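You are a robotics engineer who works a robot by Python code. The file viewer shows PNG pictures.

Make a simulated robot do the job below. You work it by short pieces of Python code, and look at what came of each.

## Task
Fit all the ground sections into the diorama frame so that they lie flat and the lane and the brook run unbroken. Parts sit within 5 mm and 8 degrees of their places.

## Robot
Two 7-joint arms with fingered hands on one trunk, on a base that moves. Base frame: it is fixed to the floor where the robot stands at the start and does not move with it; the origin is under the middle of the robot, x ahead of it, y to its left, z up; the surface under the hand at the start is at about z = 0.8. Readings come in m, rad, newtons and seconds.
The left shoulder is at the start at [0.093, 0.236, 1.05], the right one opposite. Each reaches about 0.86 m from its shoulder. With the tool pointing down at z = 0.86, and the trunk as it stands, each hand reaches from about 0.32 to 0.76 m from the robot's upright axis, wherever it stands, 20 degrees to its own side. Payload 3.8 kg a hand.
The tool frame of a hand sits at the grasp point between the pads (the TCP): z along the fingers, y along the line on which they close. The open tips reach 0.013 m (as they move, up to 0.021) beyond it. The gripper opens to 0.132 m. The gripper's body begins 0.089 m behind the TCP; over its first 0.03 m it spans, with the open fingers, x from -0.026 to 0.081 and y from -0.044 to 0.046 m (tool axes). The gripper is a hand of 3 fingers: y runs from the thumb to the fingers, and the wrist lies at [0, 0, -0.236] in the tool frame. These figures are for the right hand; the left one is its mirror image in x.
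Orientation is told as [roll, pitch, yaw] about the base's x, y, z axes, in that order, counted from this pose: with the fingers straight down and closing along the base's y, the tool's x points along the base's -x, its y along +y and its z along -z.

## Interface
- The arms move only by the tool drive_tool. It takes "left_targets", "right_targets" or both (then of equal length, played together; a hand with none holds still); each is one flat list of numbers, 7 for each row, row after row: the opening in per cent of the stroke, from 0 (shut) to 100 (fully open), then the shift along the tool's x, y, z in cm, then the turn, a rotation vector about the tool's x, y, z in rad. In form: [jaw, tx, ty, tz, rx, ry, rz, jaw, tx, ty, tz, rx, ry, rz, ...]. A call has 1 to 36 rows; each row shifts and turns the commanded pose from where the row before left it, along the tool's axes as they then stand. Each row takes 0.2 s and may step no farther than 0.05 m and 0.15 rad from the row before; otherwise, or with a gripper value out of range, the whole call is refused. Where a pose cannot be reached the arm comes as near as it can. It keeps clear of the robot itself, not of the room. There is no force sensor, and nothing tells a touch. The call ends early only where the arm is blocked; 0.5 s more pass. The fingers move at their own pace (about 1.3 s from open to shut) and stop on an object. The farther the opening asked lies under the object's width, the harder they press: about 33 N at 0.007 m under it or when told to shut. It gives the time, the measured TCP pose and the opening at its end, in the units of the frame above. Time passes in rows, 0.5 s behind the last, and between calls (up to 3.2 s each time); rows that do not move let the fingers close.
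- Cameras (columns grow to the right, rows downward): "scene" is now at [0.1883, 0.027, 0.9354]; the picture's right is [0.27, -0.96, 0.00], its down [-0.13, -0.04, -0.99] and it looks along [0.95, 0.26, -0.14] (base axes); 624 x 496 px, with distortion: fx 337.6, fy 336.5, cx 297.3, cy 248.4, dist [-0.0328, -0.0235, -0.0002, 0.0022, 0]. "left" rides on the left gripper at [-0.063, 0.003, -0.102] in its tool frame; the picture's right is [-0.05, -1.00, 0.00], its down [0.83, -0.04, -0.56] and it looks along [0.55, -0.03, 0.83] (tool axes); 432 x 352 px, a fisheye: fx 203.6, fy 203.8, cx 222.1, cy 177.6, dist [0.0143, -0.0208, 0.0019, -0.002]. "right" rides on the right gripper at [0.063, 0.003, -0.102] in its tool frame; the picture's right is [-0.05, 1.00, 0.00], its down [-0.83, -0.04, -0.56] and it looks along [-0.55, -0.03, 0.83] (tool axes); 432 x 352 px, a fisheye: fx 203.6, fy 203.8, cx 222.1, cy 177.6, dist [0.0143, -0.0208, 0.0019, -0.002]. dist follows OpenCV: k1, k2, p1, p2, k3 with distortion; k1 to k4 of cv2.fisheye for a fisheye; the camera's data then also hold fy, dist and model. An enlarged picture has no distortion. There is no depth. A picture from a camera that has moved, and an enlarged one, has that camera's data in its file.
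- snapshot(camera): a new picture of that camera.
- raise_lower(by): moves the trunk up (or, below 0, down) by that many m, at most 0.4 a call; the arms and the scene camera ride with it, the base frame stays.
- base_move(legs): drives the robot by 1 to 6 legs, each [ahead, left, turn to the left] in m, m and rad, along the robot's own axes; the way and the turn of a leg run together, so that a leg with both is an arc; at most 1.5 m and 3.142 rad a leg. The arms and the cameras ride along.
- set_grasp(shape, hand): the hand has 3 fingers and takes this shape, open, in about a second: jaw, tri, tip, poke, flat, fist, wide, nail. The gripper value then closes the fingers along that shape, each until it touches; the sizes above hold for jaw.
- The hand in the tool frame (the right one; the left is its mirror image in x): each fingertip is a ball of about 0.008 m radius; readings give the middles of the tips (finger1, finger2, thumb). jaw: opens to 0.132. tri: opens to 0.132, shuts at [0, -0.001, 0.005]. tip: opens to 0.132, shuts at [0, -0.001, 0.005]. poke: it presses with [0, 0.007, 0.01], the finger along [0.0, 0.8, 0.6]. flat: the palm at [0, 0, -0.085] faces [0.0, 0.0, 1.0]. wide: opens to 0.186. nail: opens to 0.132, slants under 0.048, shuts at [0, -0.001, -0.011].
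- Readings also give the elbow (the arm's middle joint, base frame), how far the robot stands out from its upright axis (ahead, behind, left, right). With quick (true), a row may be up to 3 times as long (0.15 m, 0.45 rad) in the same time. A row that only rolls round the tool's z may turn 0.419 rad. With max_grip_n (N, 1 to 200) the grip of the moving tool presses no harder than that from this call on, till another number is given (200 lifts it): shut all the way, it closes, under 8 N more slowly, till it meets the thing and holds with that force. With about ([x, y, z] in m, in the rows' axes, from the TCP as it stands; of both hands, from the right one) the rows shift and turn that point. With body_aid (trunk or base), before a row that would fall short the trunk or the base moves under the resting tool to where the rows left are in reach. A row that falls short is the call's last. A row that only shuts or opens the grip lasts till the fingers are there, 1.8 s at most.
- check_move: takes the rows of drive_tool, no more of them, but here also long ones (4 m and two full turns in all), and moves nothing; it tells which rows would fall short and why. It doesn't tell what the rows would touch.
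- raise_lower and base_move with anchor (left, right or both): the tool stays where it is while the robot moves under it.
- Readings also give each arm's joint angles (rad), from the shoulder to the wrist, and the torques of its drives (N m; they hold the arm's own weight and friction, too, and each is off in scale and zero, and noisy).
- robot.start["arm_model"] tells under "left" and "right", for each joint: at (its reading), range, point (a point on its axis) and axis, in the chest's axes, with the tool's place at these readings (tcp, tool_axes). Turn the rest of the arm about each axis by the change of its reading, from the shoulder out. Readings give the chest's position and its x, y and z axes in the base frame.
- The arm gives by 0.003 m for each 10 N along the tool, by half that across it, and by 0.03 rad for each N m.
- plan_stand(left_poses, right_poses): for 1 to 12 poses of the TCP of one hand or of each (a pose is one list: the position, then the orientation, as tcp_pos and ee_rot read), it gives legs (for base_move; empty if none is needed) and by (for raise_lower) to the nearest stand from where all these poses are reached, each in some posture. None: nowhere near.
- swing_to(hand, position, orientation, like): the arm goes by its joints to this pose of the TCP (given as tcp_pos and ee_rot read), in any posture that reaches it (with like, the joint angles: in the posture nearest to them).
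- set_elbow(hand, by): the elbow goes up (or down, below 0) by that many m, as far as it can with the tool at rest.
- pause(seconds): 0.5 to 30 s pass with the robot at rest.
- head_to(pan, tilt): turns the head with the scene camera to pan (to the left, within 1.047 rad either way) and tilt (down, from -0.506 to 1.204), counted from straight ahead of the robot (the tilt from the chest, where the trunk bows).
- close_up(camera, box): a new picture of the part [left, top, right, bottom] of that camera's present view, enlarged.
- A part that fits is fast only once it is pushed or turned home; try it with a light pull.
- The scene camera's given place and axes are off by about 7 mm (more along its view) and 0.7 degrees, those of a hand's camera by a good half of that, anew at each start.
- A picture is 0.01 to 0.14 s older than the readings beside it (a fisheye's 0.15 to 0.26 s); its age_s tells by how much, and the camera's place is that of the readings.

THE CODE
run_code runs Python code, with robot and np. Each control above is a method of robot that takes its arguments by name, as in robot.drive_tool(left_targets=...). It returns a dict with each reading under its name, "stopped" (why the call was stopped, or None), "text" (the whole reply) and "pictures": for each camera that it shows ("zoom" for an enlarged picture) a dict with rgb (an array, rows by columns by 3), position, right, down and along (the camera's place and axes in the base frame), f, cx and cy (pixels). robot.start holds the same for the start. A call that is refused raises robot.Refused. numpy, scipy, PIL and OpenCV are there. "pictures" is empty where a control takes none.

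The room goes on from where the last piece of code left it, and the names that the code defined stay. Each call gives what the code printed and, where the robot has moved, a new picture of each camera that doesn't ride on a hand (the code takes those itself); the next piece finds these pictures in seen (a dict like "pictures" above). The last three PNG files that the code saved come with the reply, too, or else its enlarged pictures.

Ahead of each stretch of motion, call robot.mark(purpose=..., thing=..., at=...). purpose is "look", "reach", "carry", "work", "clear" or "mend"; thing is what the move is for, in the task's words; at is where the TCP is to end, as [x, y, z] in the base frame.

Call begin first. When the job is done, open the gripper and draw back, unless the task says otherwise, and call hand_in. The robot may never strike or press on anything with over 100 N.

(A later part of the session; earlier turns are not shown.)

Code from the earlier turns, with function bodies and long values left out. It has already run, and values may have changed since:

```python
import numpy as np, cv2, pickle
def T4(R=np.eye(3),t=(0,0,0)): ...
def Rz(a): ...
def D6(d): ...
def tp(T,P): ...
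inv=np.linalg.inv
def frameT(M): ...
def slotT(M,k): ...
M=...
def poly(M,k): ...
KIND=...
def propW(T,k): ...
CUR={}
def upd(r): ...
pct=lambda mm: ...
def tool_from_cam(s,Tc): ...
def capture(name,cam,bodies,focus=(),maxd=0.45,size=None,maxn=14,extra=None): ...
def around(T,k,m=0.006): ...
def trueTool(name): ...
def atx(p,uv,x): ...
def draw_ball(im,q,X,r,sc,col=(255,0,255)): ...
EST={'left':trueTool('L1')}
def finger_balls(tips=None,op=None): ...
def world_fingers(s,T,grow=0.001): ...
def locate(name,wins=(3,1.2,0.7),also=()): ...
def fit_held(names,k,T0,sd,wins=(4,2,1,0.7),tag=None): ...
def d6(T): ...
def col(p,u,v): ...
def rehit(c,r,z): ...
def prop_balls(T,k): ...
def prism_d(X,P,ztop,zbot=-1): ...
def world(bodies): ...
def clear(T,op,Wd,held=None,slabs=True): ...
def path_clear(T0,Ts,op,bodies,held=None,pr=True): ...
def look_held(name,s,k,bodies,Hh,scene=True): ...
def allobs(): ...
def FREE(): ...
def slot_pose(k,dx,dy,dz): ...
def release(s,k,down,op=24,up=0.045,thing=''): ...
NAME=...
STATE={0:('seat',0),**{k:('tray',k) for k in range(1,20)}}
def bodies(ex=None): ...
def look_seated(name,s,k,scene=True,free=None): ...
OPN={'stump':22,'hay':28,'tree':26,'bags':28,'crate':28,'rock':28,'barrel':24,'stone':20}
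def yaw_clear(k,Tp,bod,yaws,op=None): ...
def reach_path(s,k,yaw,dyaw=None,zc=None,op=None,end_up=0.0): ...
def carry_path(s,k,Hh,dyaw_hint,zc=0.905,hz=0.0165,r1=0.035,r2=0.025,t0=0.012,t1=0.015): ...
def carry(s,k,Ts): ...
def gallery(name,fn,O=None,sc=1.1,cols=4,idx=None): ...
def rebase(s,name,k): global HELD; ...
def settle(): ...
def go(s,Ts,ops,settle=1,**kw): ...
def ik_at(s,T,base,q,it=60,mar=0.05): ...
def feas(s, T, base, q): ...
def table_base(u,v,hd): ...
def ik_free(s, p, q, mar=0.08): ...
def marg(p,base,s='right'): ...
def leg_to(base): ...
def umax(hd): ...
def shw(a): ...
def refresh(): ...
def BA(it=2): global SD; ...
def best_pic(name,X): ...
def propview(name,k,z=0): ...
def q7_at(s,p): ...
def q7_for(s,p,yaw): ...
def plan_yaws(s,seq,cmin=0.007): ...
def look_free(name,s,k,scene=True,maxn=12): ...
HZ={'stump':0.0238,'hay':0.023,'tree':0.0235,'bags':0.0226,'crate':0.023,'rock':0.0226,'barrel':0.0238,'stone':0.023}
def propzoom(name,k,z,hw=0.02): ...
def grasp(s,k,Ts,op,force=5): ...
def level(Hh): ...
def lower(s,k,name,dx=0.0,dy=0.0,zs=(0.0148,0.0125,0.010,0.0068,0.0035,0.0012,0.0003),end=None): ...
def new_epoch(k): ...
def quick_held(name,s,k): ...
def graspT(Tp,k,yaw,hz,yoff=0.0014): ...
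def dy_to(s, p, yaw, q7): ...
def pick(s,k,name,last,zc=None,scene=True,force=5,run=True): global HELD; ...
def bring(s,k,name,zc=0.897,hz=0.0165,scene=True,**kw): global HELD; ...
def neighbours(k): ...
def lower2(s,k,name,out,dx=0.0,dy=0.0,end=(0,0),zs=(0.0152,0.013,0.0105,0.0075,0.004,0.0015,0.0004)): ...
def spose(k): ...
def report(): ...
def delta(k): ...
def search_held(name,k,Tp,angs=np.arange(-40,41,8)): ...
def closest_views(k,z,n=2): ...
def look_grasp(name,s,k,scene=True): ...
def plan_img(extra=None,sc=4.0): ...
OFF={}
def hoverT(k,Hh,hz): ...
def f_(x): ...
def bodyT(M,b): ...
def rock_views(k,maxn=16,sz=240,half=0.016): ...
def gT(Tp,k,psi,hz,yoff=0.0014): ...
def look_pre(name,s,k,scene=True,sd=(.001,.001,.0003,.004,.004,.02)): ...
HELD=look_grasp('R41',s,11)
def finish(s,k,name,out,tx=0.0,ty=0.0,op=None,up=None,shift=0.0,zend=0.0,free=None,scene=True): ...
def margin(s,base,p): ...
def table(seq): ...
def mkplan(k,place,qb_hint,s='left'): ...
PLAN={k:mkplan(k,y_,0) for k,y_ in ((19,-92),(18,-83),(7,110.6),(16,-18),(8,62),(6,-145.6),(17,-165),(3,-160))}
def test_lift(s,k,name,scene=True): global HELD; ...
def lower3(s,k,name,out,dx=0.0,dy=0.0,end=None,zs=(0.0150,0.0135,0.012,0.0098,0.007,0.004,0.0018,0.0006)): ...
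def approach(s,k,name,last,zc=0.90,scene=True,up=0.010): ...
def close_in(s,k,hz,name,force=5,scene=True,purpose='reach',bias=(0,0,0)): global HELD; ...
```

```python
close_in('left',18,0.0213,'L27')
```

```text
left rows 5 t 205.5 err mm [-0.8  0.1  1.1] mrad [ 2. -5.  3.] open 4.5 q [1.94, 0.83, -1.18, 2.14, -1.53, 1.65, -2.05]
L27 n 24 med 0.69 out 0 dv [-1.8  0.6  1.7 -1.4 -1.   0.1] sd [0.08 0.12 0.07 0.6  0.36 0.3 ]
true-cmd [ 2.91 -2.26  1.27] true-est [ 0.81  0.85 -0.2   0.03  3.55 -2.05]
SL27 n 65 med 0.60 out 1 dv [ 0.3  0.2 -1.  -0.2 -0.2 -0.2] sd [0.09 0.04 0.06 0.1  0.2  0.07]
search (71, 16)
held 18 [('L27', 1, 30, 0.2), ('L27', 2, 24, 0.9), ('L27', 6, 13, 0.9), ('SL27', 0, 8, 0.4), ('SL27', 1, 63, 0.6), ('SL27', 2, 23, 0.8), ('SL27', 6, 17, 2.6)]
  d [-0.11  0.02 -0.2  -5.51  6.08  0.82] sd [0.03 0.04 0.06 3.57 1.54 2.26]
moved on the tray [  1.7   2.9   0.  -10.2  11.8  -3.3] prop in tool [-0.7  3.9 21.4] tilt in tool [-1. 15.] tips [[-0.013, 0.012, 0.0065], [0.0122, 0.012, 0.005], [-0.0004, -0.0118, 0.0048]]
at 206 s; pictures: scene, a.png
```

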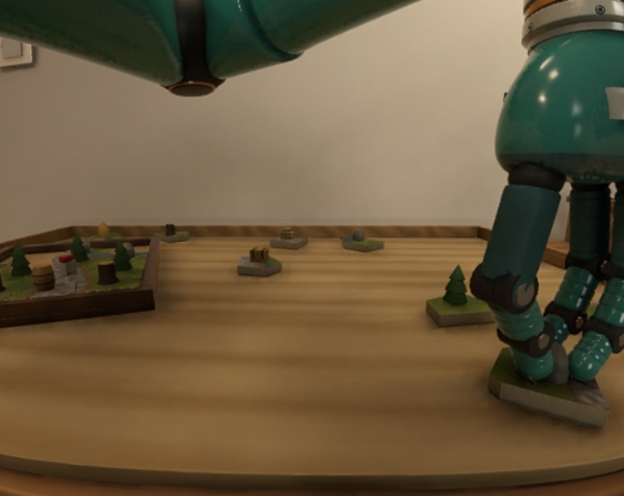

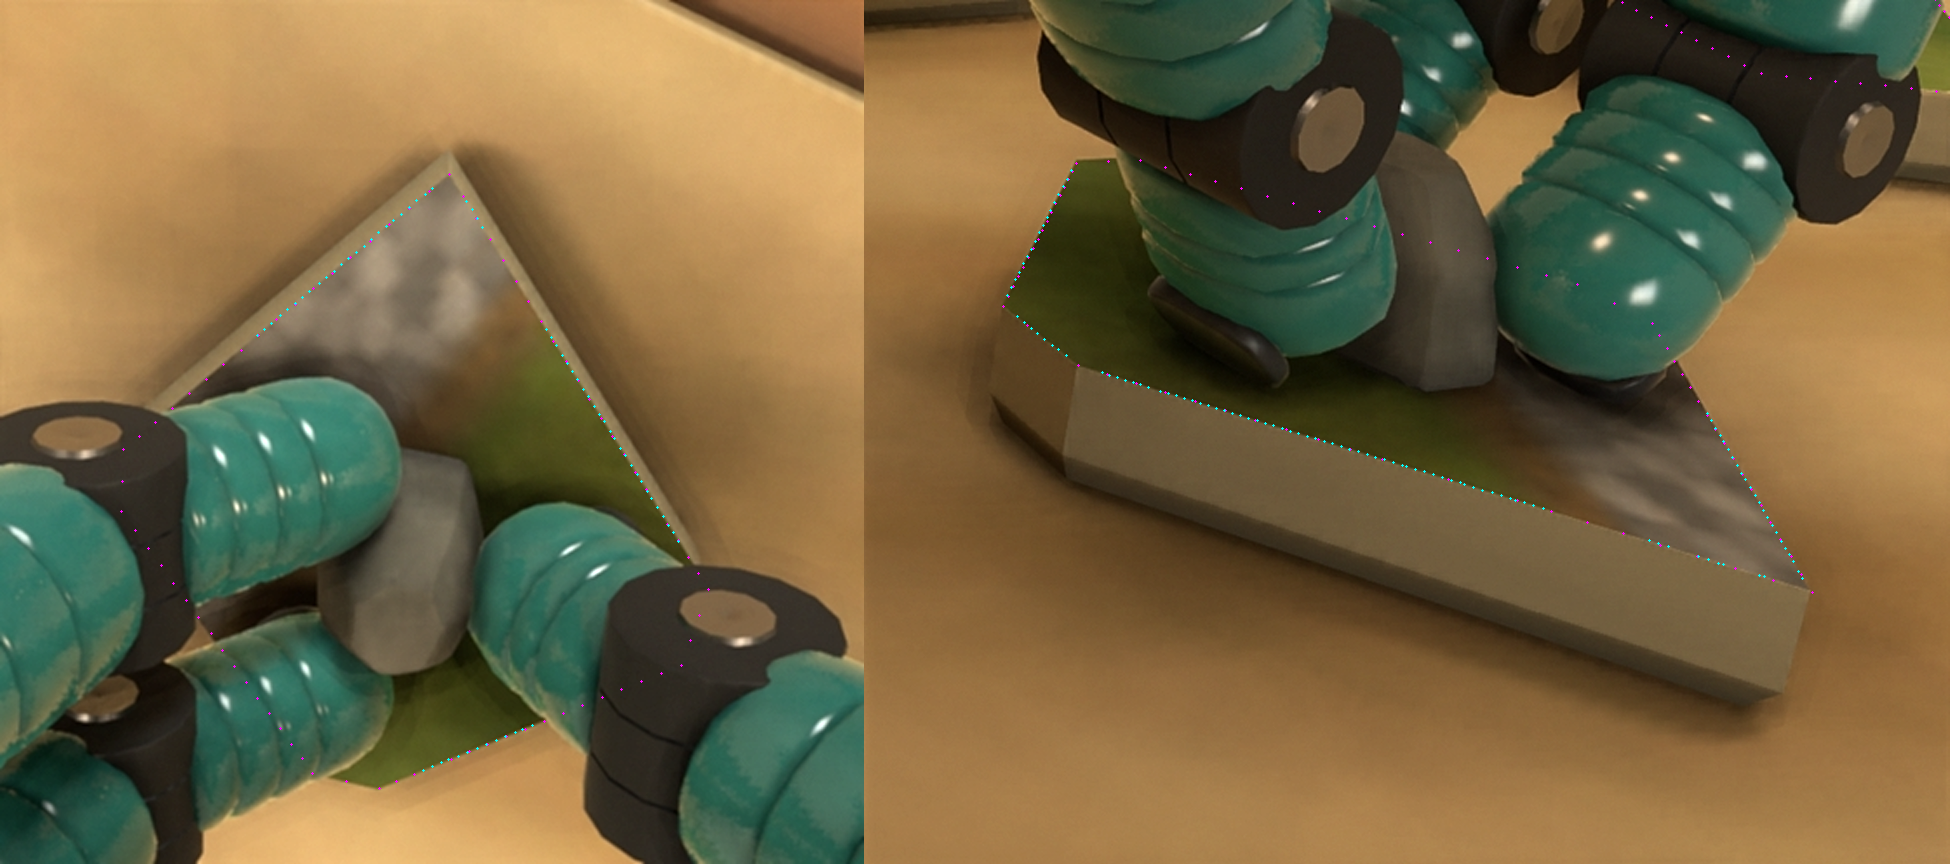

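```python
def sep(P,Q):
    def one(P,Q):
        E=np.roll(P,-1,0)-P; N=np.stack([E[:,1],-E[:,0]],-1); N/=np.linalg.norm(N,axis=1,keepdims=True); return ((Q@N.T)-(N*P).sum(1)).min(0).max()
    return max(one(P,Q),one(Q,P))
def gaps(k,dx,dy,th=0.0):
    Fi=inv(frameT(M)); P=tp(Fi@slotT(M,k)@T4(Rz(th),(dx,dy,0)),poly(M,k))[:,:2]; W,H=M['WH']; gw=M['rim'][0]; out={}
    for j in neighbours(k): out[j]=sep(P,tp(Fi@bodyT(M,STATE[j]),poly(M,j))[:,:2])
    for nm,g in (('L',P[:,0].min()+gw),('R',W+gw-P[:,0].max()),('T',H+gw-P[:,1].max()),('B',P[:,1].min()+gw)):
        if g<0.012: out[nm]=g
    return out
def room(k,pts):
    for dx,dy in pts: print((dx,dy),{j:round(g*1000,1) for j,g in gaps(k,dx/1000,dy/1000).items()})
print(M['rim'],M['gap'])
room(18,[(0,0),(0,0.5),(0,1),(-0.3,0.5),(0,1.5)])
OFF[18]=(-0.0002,0.0008)
bring('left',18,'L28',zc=0.907,hz=0.0175)
```

```text
[-2.11111343e-04  1.17517701e-02 -1.53655197e-05] [0.00087631]
(0, 0) {2: np.float64(0.5), 5: np.float64(1.3), 11: np.float64(1.1), 12: np.float64(0.4), 19: np.float64(0.4)}
(0, 0.5) {2: np.float64(0.4), 5: np.float64(1.8), 11: np.float64(0.7), 12: np.float64(0.7), 19: np.float64(0.3)}
(0, 1) {2: np.float64(0.4), 5: np.float64(2.3), 11: np.float64(0.3), 12: np.float64(1.1), 19: np.float64(0.3)}
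(-0.3, 0.5) {2: np.float64(0.1), 5: np.float64(1.8), 11: np.float64(0.9), 12: np.float64(0.5), 19: np.float64(0.6)}
(0, 1.5) {2: np.float64(0.4), 5: np.float64(2.8), 11: np.float64(-0.0), 12: np.float64(1.5), 19: np.float64(0.2)}
turn 59 rows 16
 clr f 65 71 81 82 83 50 50 50 64 44 39 39 32 30 25 21
 clr h 55 56 62 65 65 50 50 50 43 28 18 20 16 13 10 6(slab2)
left rows 16 t 209.2 err mm [-1.9 -0.5 -0.8] mrad [-2.  3. -1.] open 3.6 q [1.59, 2.42, -1.37, 2.17, -1.22, 1.21, -2.64]
L28 n 66 med 0.81 out 3 dv [-1.4 -0.6  0.4 -0.6 -0.5 -0.6] sd [0.03 0.04 0.02 0.25 0.14 0.15]
true-cmd [-0.38 -1.22 -0.36] true-est [ 1.28 -2.38  1.56  3.04 -2.18  3.68]
held 18 [('L28', 1, 38, 0.2), ('L28', 2, 26, 0.3)]
  d [  0.28  -0.12  -0.02 -10.26 -10.39   5.03] sd [ 0.25  0.16  0.99 25.63 25.43  4.24]
SL28 n 62 med 0.63 out 1 dv [ 0.1  0.2 -1.  -0.3  0.  -0.2] sd [0.1  0.04 0.06 0.1  0.23 0.07]
held 18 [('L28', 1, 39, 0.3), ('L28', 2, 26, 0.5), ('SL28', 0, 5, 0.5), ('SL28', 1, 41, 0.2), ('SL28', 2, 13, 0.4), ('SL28', 3, 5, 0.4), ('SL28', 6, 14, 0.4)]
  d [ 1.700e-01 -2.100e-01 -3.000e-02 -3.777e+01  1.675e+01  8.580e+00] sd [0.05 0.04 0.04 2.38 1.91 2.66]
held vs slot [ -2.37  -0.77  15.86 -41.45  16.72   4.82]  slip [  0.2  -0.2  -0.  -37.8  16.7   8.6]
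at 210 s; pictures: scene, a.png
```

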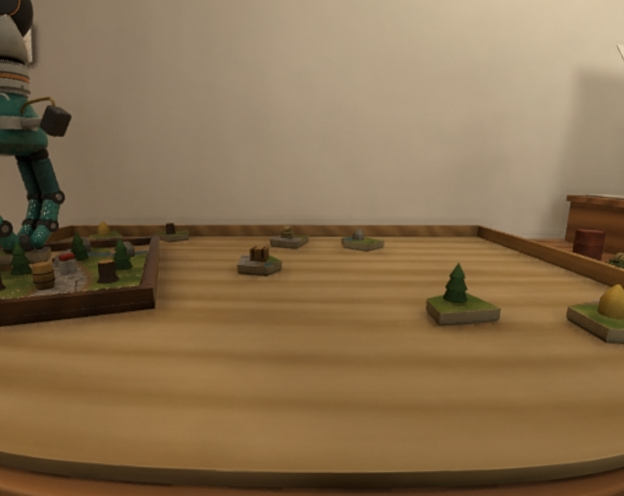

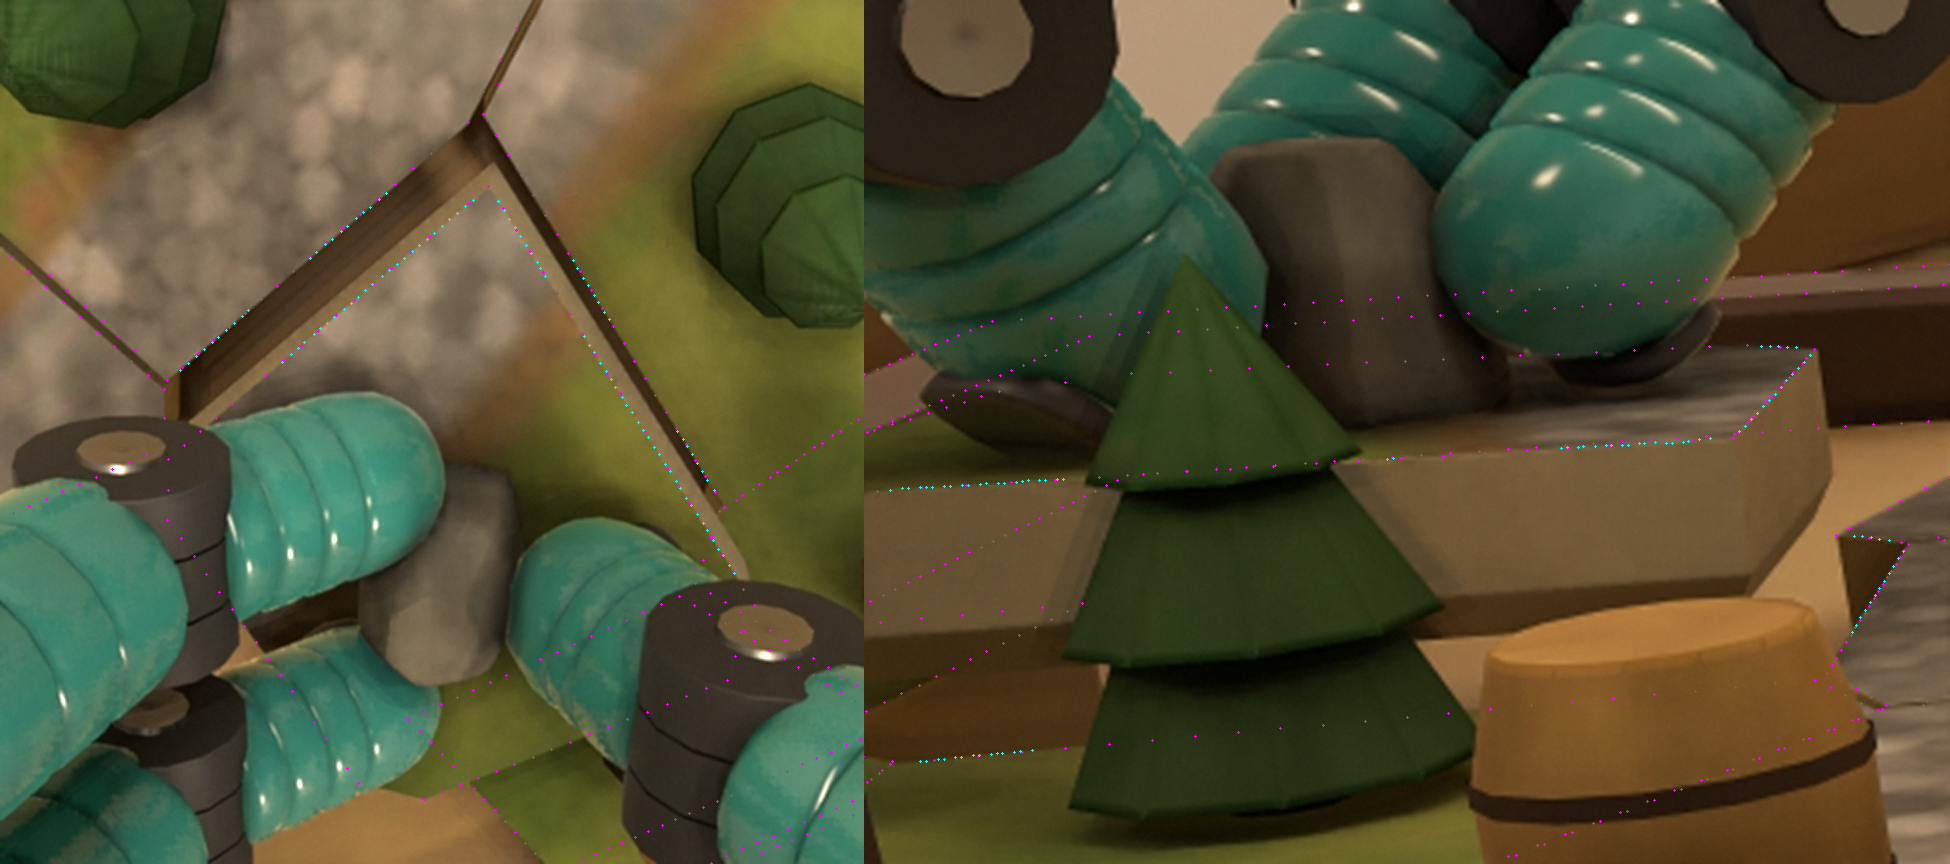

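```python
lower3('left',18,'L28','L29',dx=-0.0001,dy=0.0003,end=(0.0,0.0),zs=(0.0148,0.0135,0.012,0.0098,0.007,0.004,0.0016,0.0004))
```

```text
held vs slot [ -2.37  -0.77  15.86 -41.45  16.72   4.82]
left rows 9 t 211.7 err mm [ 2.  -0.5  2.1] mrad [ 2. -2.  6.] open 4.1 q [1.61, 2.42, -1.42, 2.22, -1.29, 1.13, -2.6]
L29 n 28 med 0.55 out 0 dv [ 0.5 -0.2  0.3 -0.9 -0.8  1.1] sd [0.09 0.09 0.04 0.42 0.34 0.2 ]
true-est [ 0.07  1.65 -1.04 -2.06  1.   -5.23]
held 18 [('L29', 1, 40, 0.2), ('L29', 2, 17, 0.5)]
  d [-0.16 -0.12  0.   -1.38 -2.08  0.08] sd [ 0.11  0.09  0.4  11.82 11.63  3.44]
held vs slot [ 0.66  1.3   1.54  0.76 -2.65  5.33]  slip [-0.2 -0.1  0.  -1.4 -2.1  0.1]
at 212 s; pictures: scene, a.png
```

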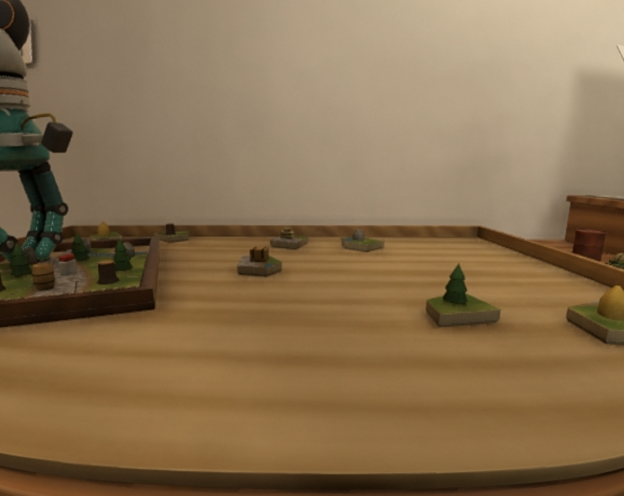

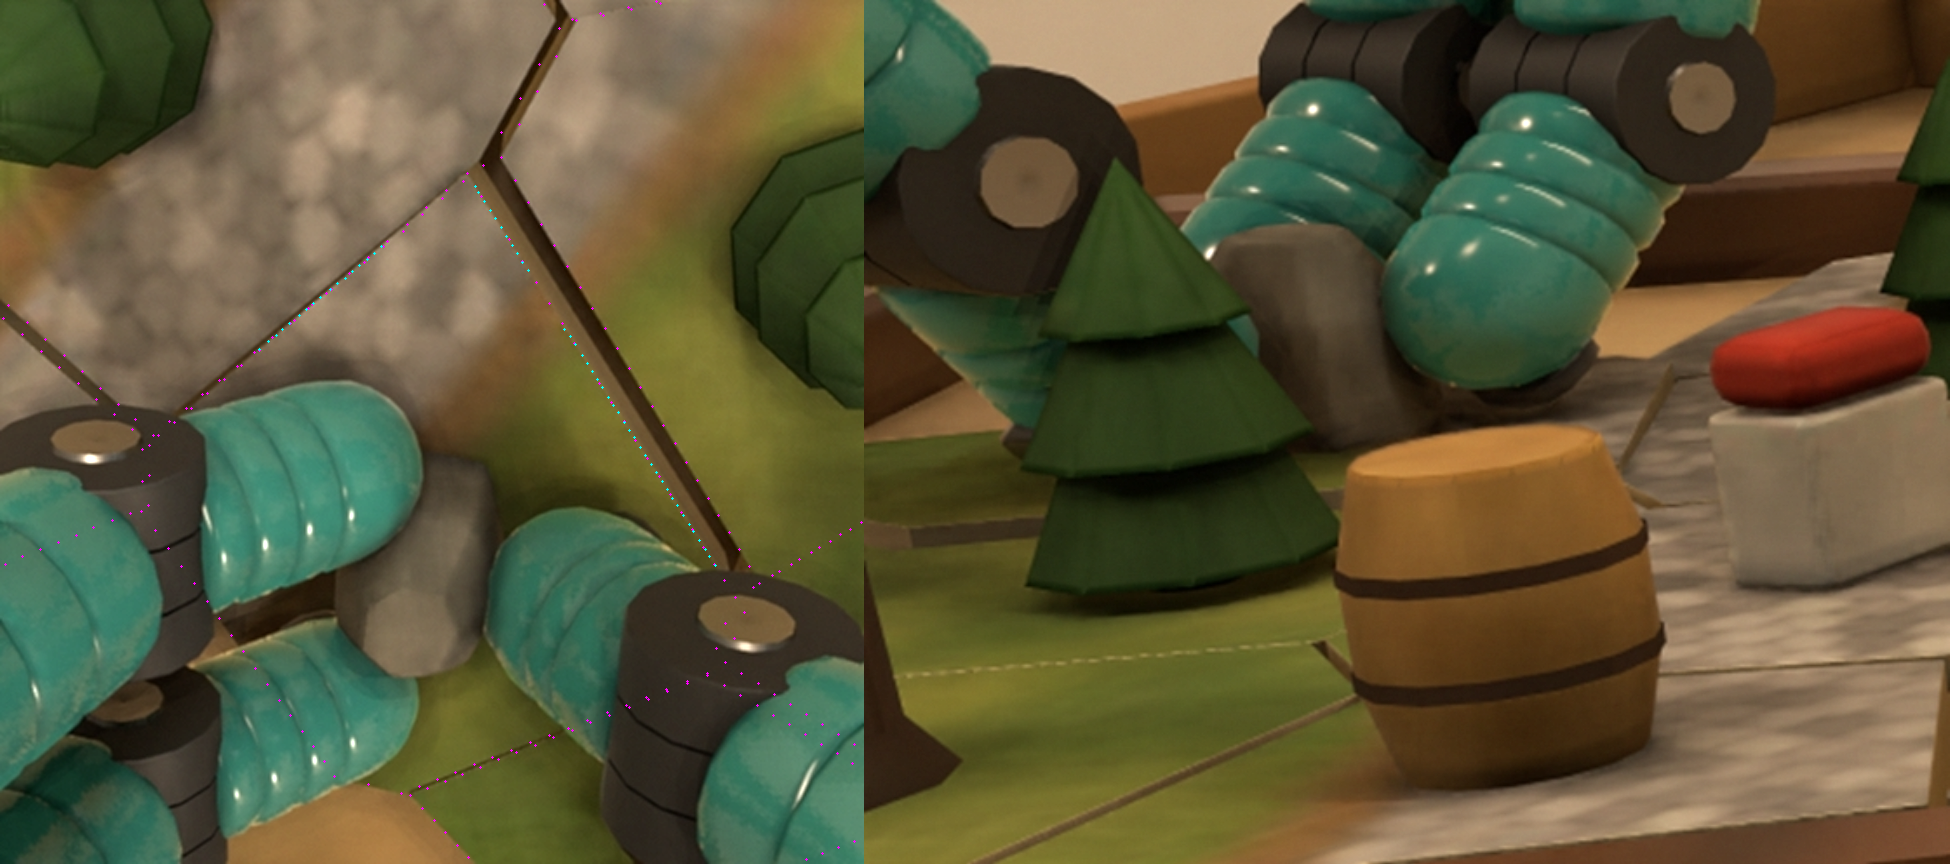

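```python
finish('left',18,'L29','L30',tx=0.0,ty=-0.0005,op=21,zend=0.0001,up=0.052)
```

```text
now [ 0.72  1.35  1.54  2.14 -0.57  5.34] move [-1.88 -0.62 -1.44]
left rows 8 t 215.1 err mm [ 0.7  0.1 -1. ] mrad [ 2. -3. -4.] open 20.7 q [1.63, 2.47, -1.29, 2.18, -1.19, 1.28, -2.65]
L30 82 dv [-0.1 -0.8 -0.2 -0.2 -1.3  1.3] true-cmd [ 1.62 -0.74  0.47] true-est [ 0.15  0.42  0.33 -0.45  0.25  3.84]
s_18 [-0.25 -1.05 -0.96] sd [0.03 0.04 2.02]
s2_2_2 [ 0.26  1.05 20.73] sd [0.05 0.05 3.13]
s2_5_2 [-0.23 -0.88  5.1 ] sd [0.03 0.04 1.99]
s2_11_2 [-0.21  0.92  1.46] sd [0.04 0.03 2.01]
s2_12_2 [ 0.14 -0.44 -0.57] sd [0.04 0.06 3.16]
s2_19_1 [ 0.1   0.14 -6.02] sd [0.03 0.03 1.53]
out [('L30', (('seat2', 12, 2), 0), 7.4), ('L30', (('seat2', 15, 1), 3), -4.0), ('SL30', ('frame', ('ib', 2)), 4.5)]
obs 7100 med 0.41 out 46
seated {1: [-0.6, -0.1, 0.7], 2: [0.2, 1.1, 20.4], 5: [-0.2, -0.9, 5.3], 9: [-0.0, -0.5, -0.1], 10: [0.1, -0.1, 0.8], 11: [-0.2, 0.9, 1.7], 12: [0.1, -0.4, -0.5], 13: [-0.6, 0.0, -0.3], 14: [0.2, -0.1, -8.7], 15: [0.1, -1.0, -5.9], 18: [-0.3, -1.0, -0.6], 19: [0.1, 0.2, -5.8]}
at 216 s; pictures: scene, a.png
```

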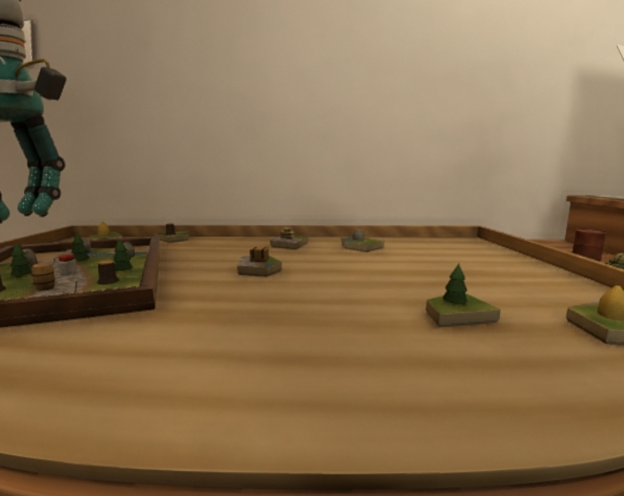

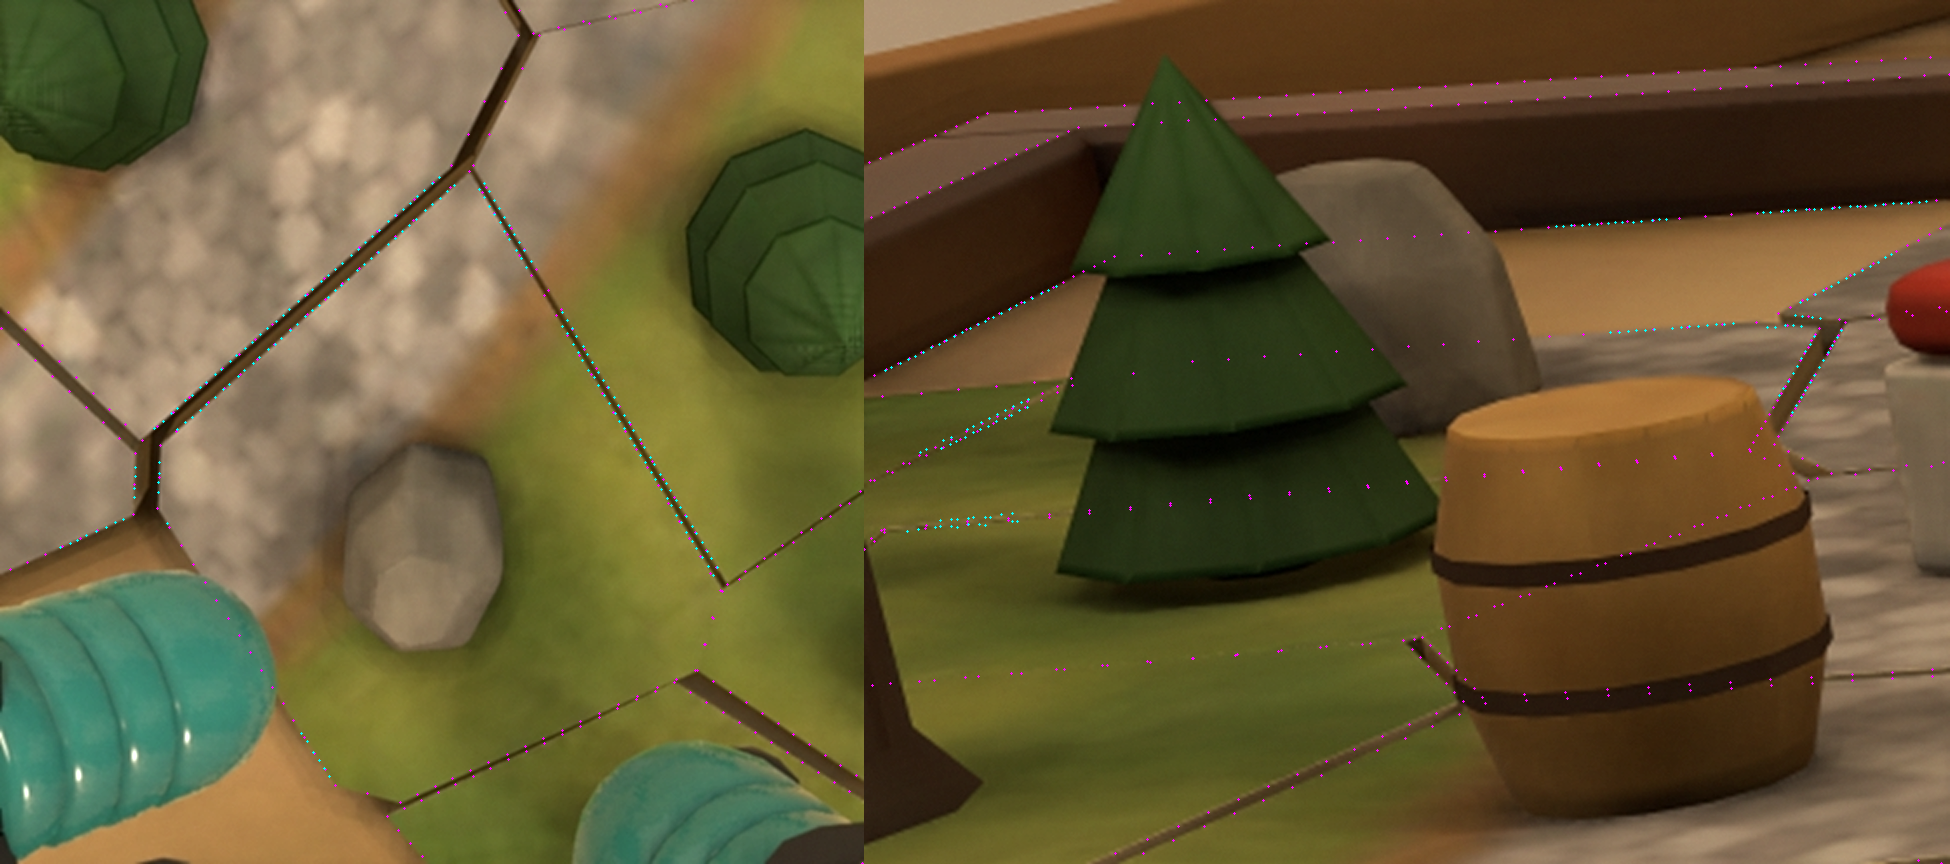

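```python
robot.mark(purpose='reach',thing=NAME[7],at=[float(a) for a in propW(bodyT(M,STATE[7]),7)+[0,0,0.022]])
upd(robot.head_to(pan=0.86,tilt=0.22))
HZ['crate']=0.022
approach('left',7,'L31','L30',zc=0.905)
```

```text
clr f 29 28 31 34 35 59 50 50 50 50
turn 2 rows 10
left rows 10 t 218.9 err mm [ 0.6 -1.1 -1.6] mrad [ 1. -2.  3.] open 29.3 q [1.62, 1.54, -1.01, 1.92, -1.47, 1.57, -1.94]
L31 n 36 med 0.69 out 0 dv [-0.2  1.   0.5  2.2 -0.   1.6] sd [0.08 0.06 0.05 0.26 0.29 0.18]
true-cmd [ 1.85 -1.82 -1.2 ] true-est [-0.8   0.58  1.87 -0.79 -0.97 -1.26]
SL31 n 66 med 0.69 out 1 dv [-0.1  0.2 -0.9 -0.2 -0.  -0.2] sd [0.09 0.04 0.06 0.1  0.19 0.07]
prop in tool [ 0.8  0.8 30.1] tilt [0. 1.]
at 219 s; pictures: scene, a.png
```

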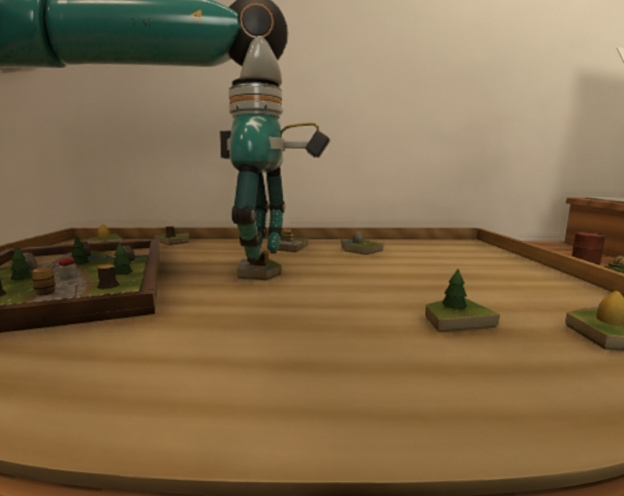

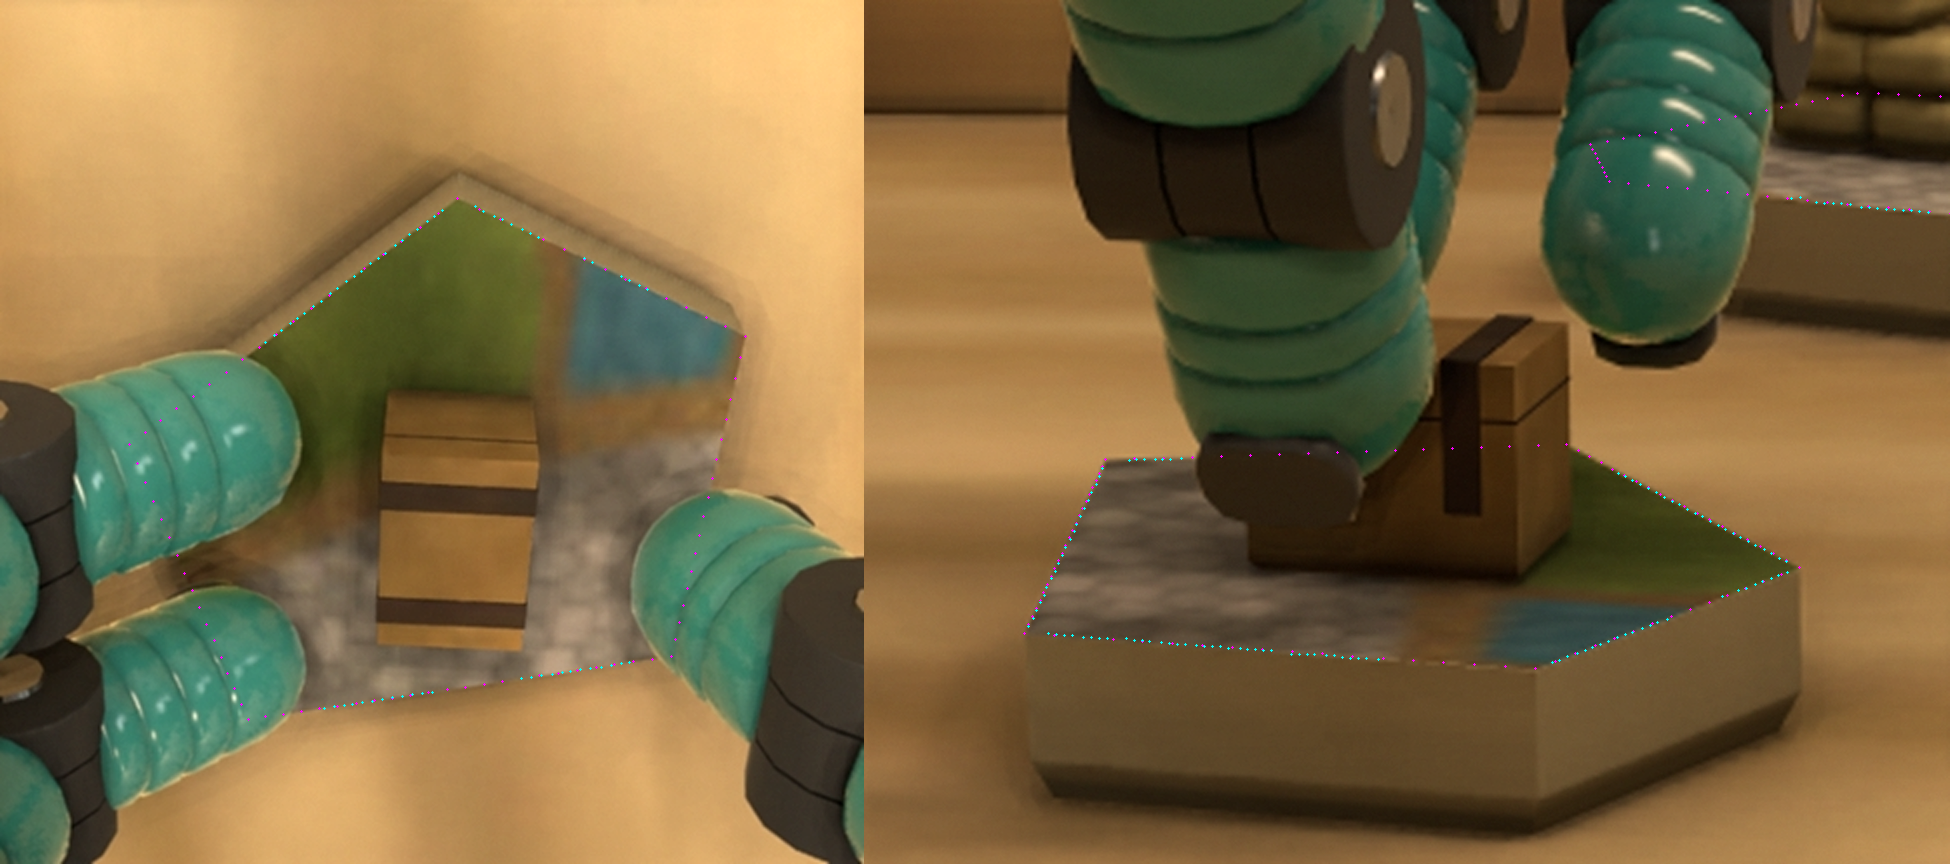

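```python
print(CUR['head pan, tilt'],CUR['robot x, y, heading']); print(robot.snapshot(camera='scene')['text'][:1500])
close_in('left',7,0.0215,'L32')
```

```text
[0.599, 0.222] [0.1359, -0.0366, -0.251]
taken
left rows 5 t 221.5 err mm [-1.4 -0.5  1.9] mrad [ 2. -2.  3.] open 9.5 q [1.61, 1.54, -1.01, 1.92, -1.48, 1.55, -1.94]
L32 n 38 med 0.77 out 0 dv [-0.3  0.5 -0.9  1.4 -0.  -0.8] sd [0.11 0.06 0.04 0.24 0.35 0.16]
true-cmd [ 0.95 -1.47  0.59] true-est [ 0.5  -0.82 -1.79 -2.62  0.39 -1.26]
SL32 n 61 med 0.64 out 2 dv [-0.1  0.2 -0.9 -0.2  0.1 -0.2] sd [0.09 0.04 0.06 0.1  0.19 0.07]
search (52, -8)
held 7 [('L32', 1, 5, 1.4), ('L32', 2, 7, 0.2), ('L32', 3, 17, 1.5), ('L32', 4, 23, 1.8), ('SL32', 0, 6, 0.6), ('SL32', 1, 21, 2.7), ('SL32', 2, 33, 1.3), ('SL32', 3, 24, 0.9), ('SL32', 4, 17, 1.6)]
  d [ -0.23  -0.     0.44  14.9    3.87 -10.83] sd [0.04 0.05 0.04 1.69 1.96 4.03]
moved on the tray [  1.1   3.    0.2   2.7  -3.2 -54.4] prop in tool [-0.5 -1.1 23.1] tilt in tool [-2.  6.] tips [[-0.0111, 0.0119, 0.0066], [0.0123, 0.0126, 0.0052], [-0.0004, -0.0144, 0.0046]]
at 221 s; pictures: scene, a.png
```

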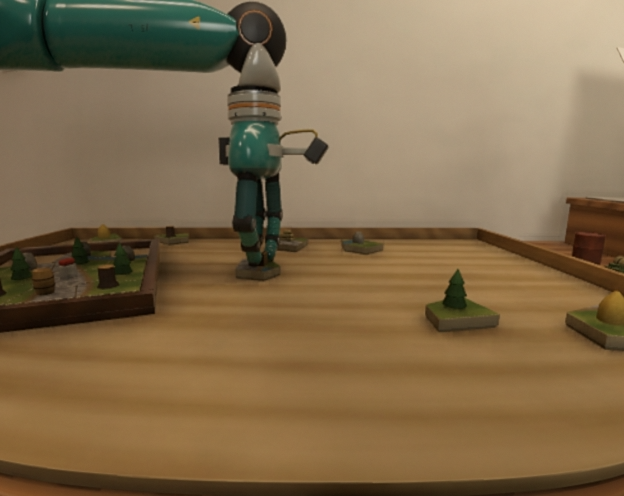

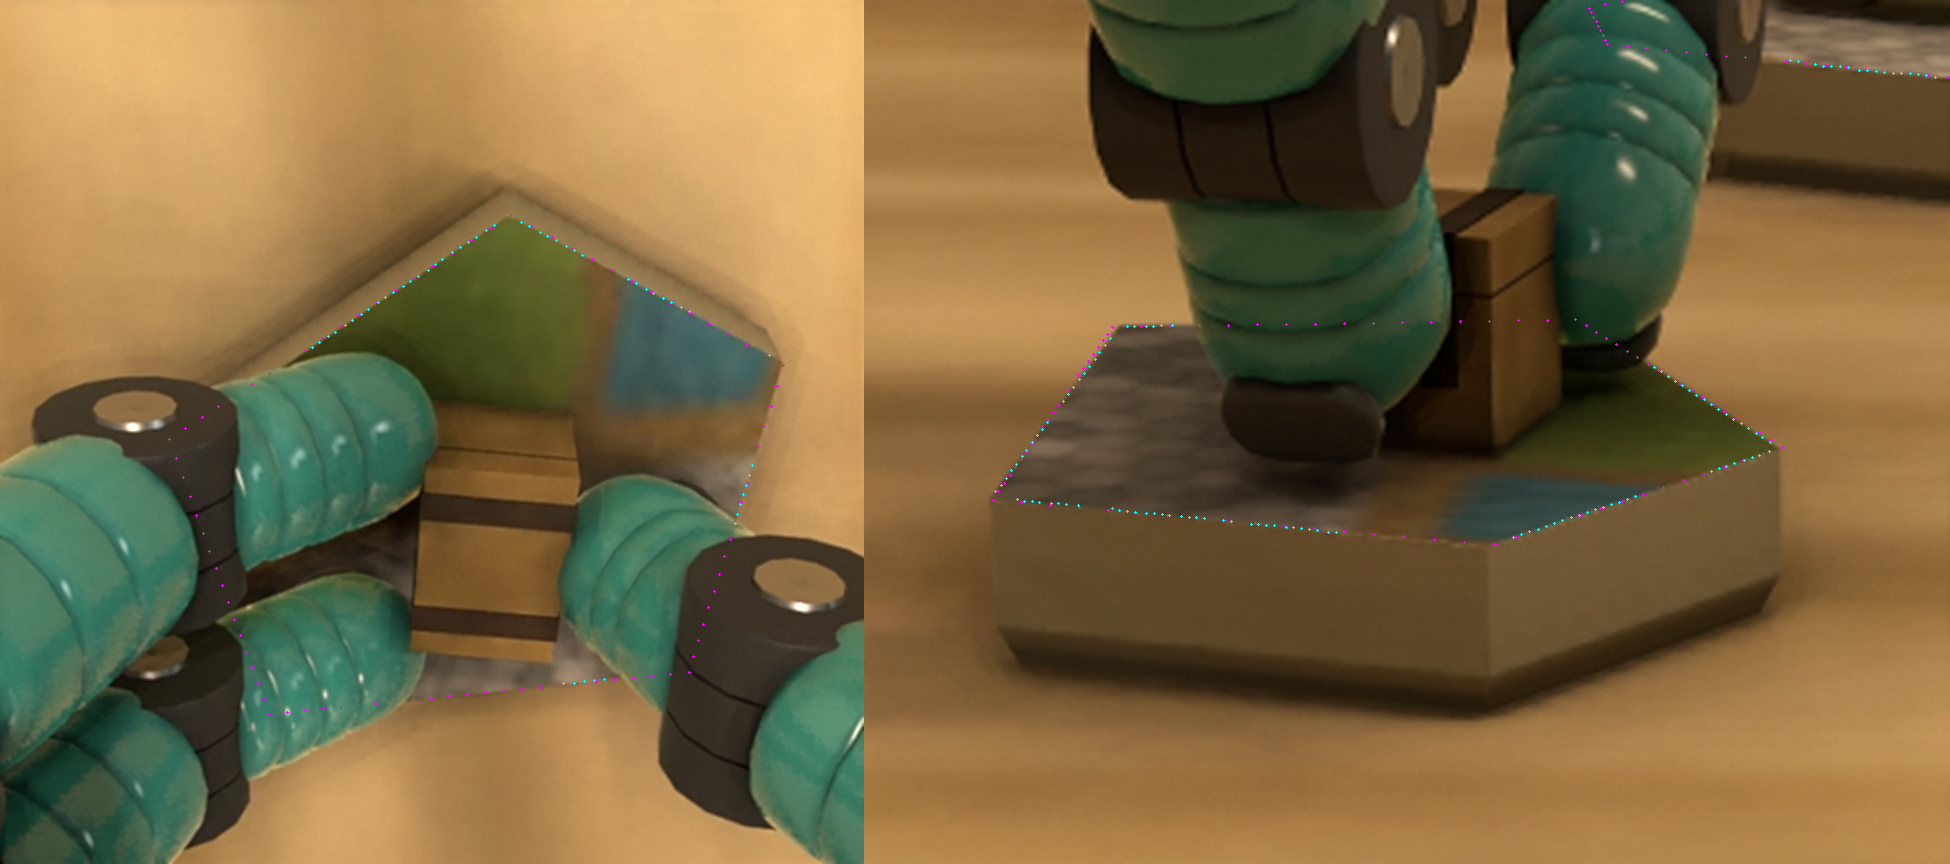

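```python
OFF[7]=(-0.002,0.003)
bring('left',7,'L33',zc=0.903,hz=0.0175)
```

```text
turn 195 rows 28
 clr f 50 50 50 50 50 50 80 74 69 65 60 54 49 45 43 42 42 40 36 32 31 31 32 35 41 46 32 24
 clr h 50 50 50 50 50 50 57 48 44 41 36 32 28 26 26 26 24 17 13 12 12 12 12 13 18 23 16 6(slab11)
left rows 28 t 227.5 err mm [-0.7 -0.2  0.2] mrad [ 1.  7. -0.] open 9.9 q [1.48, 2.31, -1.31, 1.91, -1.15, 1.24, 0.63]
L33 n 53 med 1.06 out 3 dv [-1.  -0.4 -0.4  0.9 -0.4 -1.1] sd [0.04 0.05 0.02 0.21 0.15 0.11]
true-cmd [-1.69 -0.6  -0.12] true-est [-1.76  1.38  0.14 -4.92 -4.78  1.01]
held 7 [('L33', 1, 8, 3.0), ('L33', 2, 7, 2.7), ('L33', 3, 16, 0.9), ('L33', 4, 24, 1.7)]
  d [ 3.000e-02 -5.100e-01  1.570e+00 -3.244e+01 -9.334e+01 -3.724e+01] sd [ 0.27  0.08  0.74 17.46 17.69  5.87]
SL33 n 62 med 0.65 out 1 dv [-0.   0.2 -0.8 -0.1 -0.  -0.1] sd [0.09 0.04 0.06 0.1  0.21 0.07]
held 7 [('L33', 3, 16, 0.0), ('L33', 4, 25, 0.4), ('SL33', 0, 25, 0.8), ('SL33', 1, 31, 0.1), ('SL33', 2, 24, 0.4), ('SL33', 4, 10, 0.4)]
  d [ -0.13  -0.28   0.5   24.61 -10.74 -33.35] sd [0.04 0.06 0.07 2.23 3.95 3.51]
held vs slot [ -4.35   1.82  17.87  21.15  -4.84 -34.43]  slip [ -0.1  -0.3   0.5  24.6 -10.7 -33.3]
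at 228 s; pictures: scene, a.png
```

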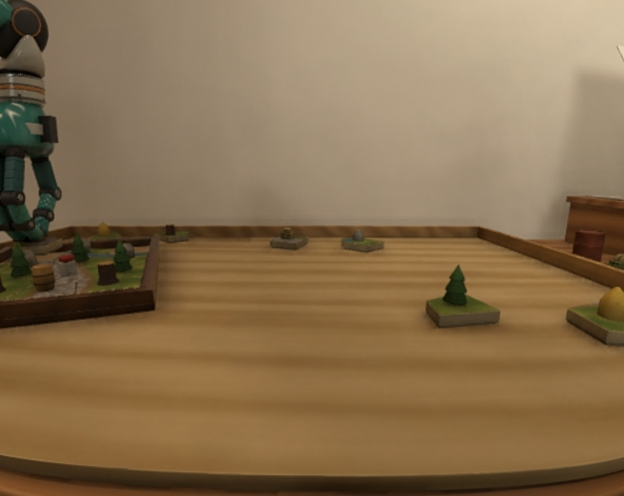

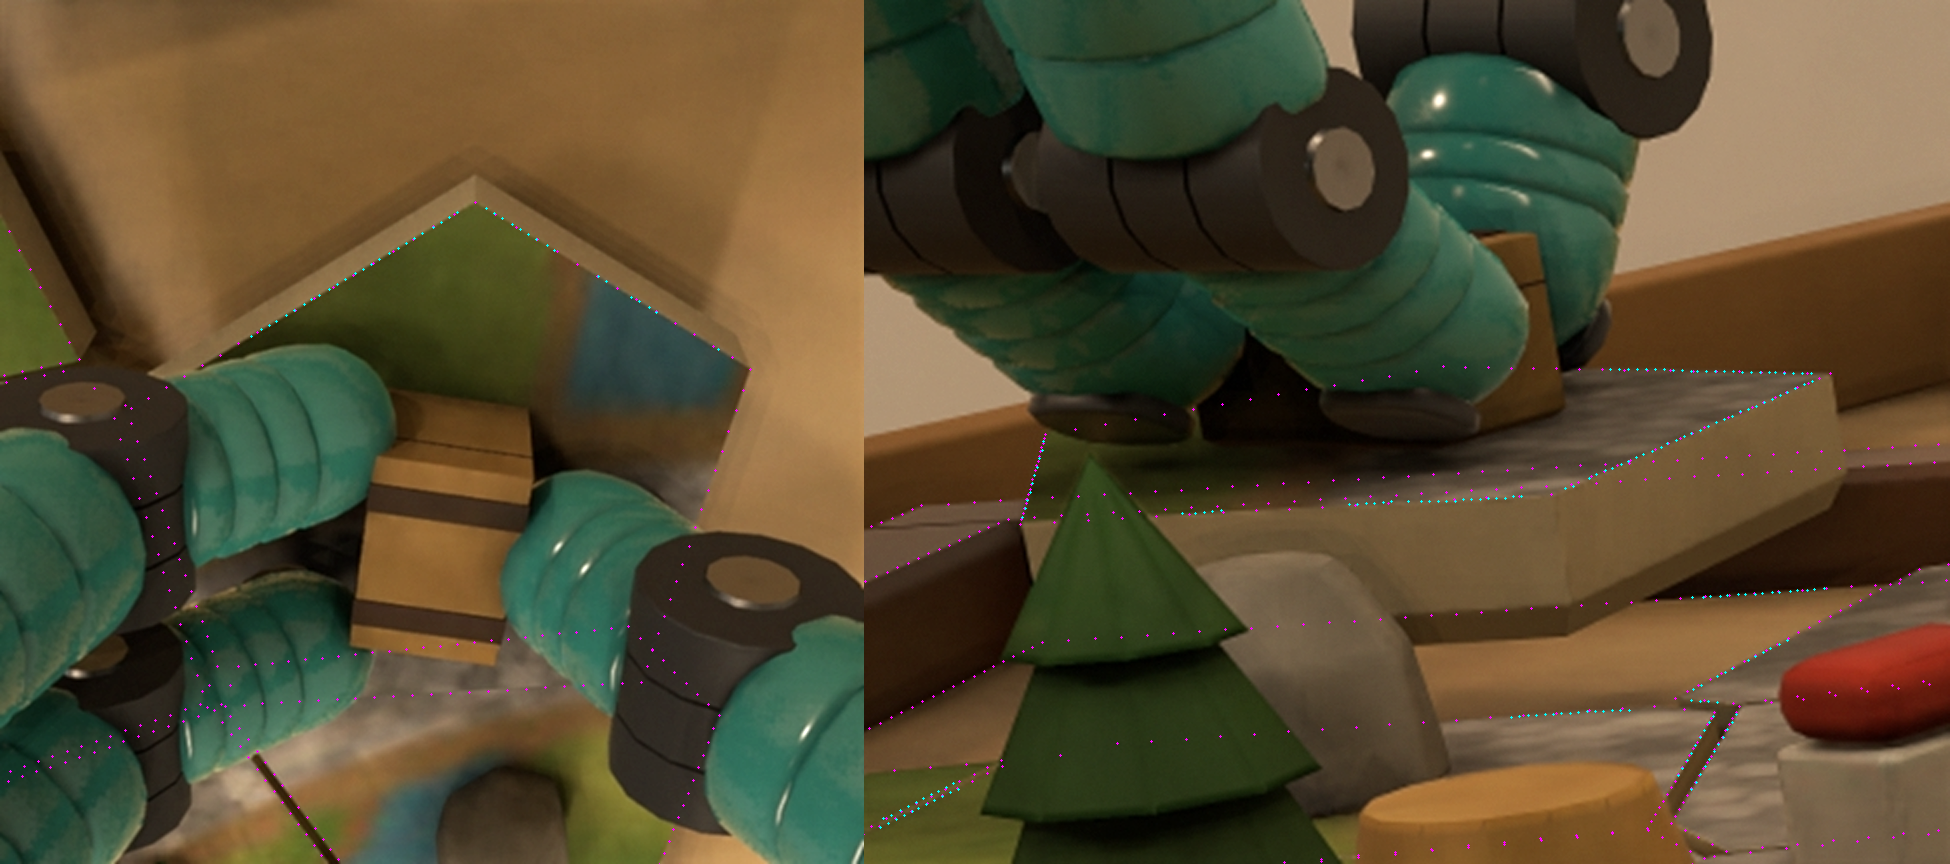

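```python
lower3('left',7,'L33','L34',dx=-0.0022,dy=0.0012,end=(-0.0001,-0.0007),zs=(0.0148,0.012,0.0092,0.0065,0.004,0.0018,0.0004))
```

```text
held vs slot [ -4.35   1.82  17.87  21.15  -4.84 -34.43]
left rows 8 t 229.9 err mm [ 2.3 -0.9  1.1] mrad [ 4. -5. -5.] open 8.5 q [1.46, 2.27, -1.32, 1.91, -1.16, 1.21, 0.68]
L34 n 24 med 0.93 out 0 dv [-1.   0.6 -0.1  1.4  1.7 -1.1] sd [0.06 0.09 0.04 0.38 0.22 0.2 ]
true-est [ 1.65 -1.27 -0.66  7.91 -3.3   2.79]
held 7 [('L34', 3, 19, 0.1), ('L34', 4, 24, 0.1)]
  d [-0.13  0.12 -0.01 -0.17  0.53  5.67] sd [ 0.13  0.1   0.4  11.92 11.39  4.81]
held vs slot [1.67 0.44 1.   8.28 1.61 2.73]  slip [-0.1  0.1 -0.  -0.2  0.5  5.7]
at 230 s; pictures: scene, a.png
```

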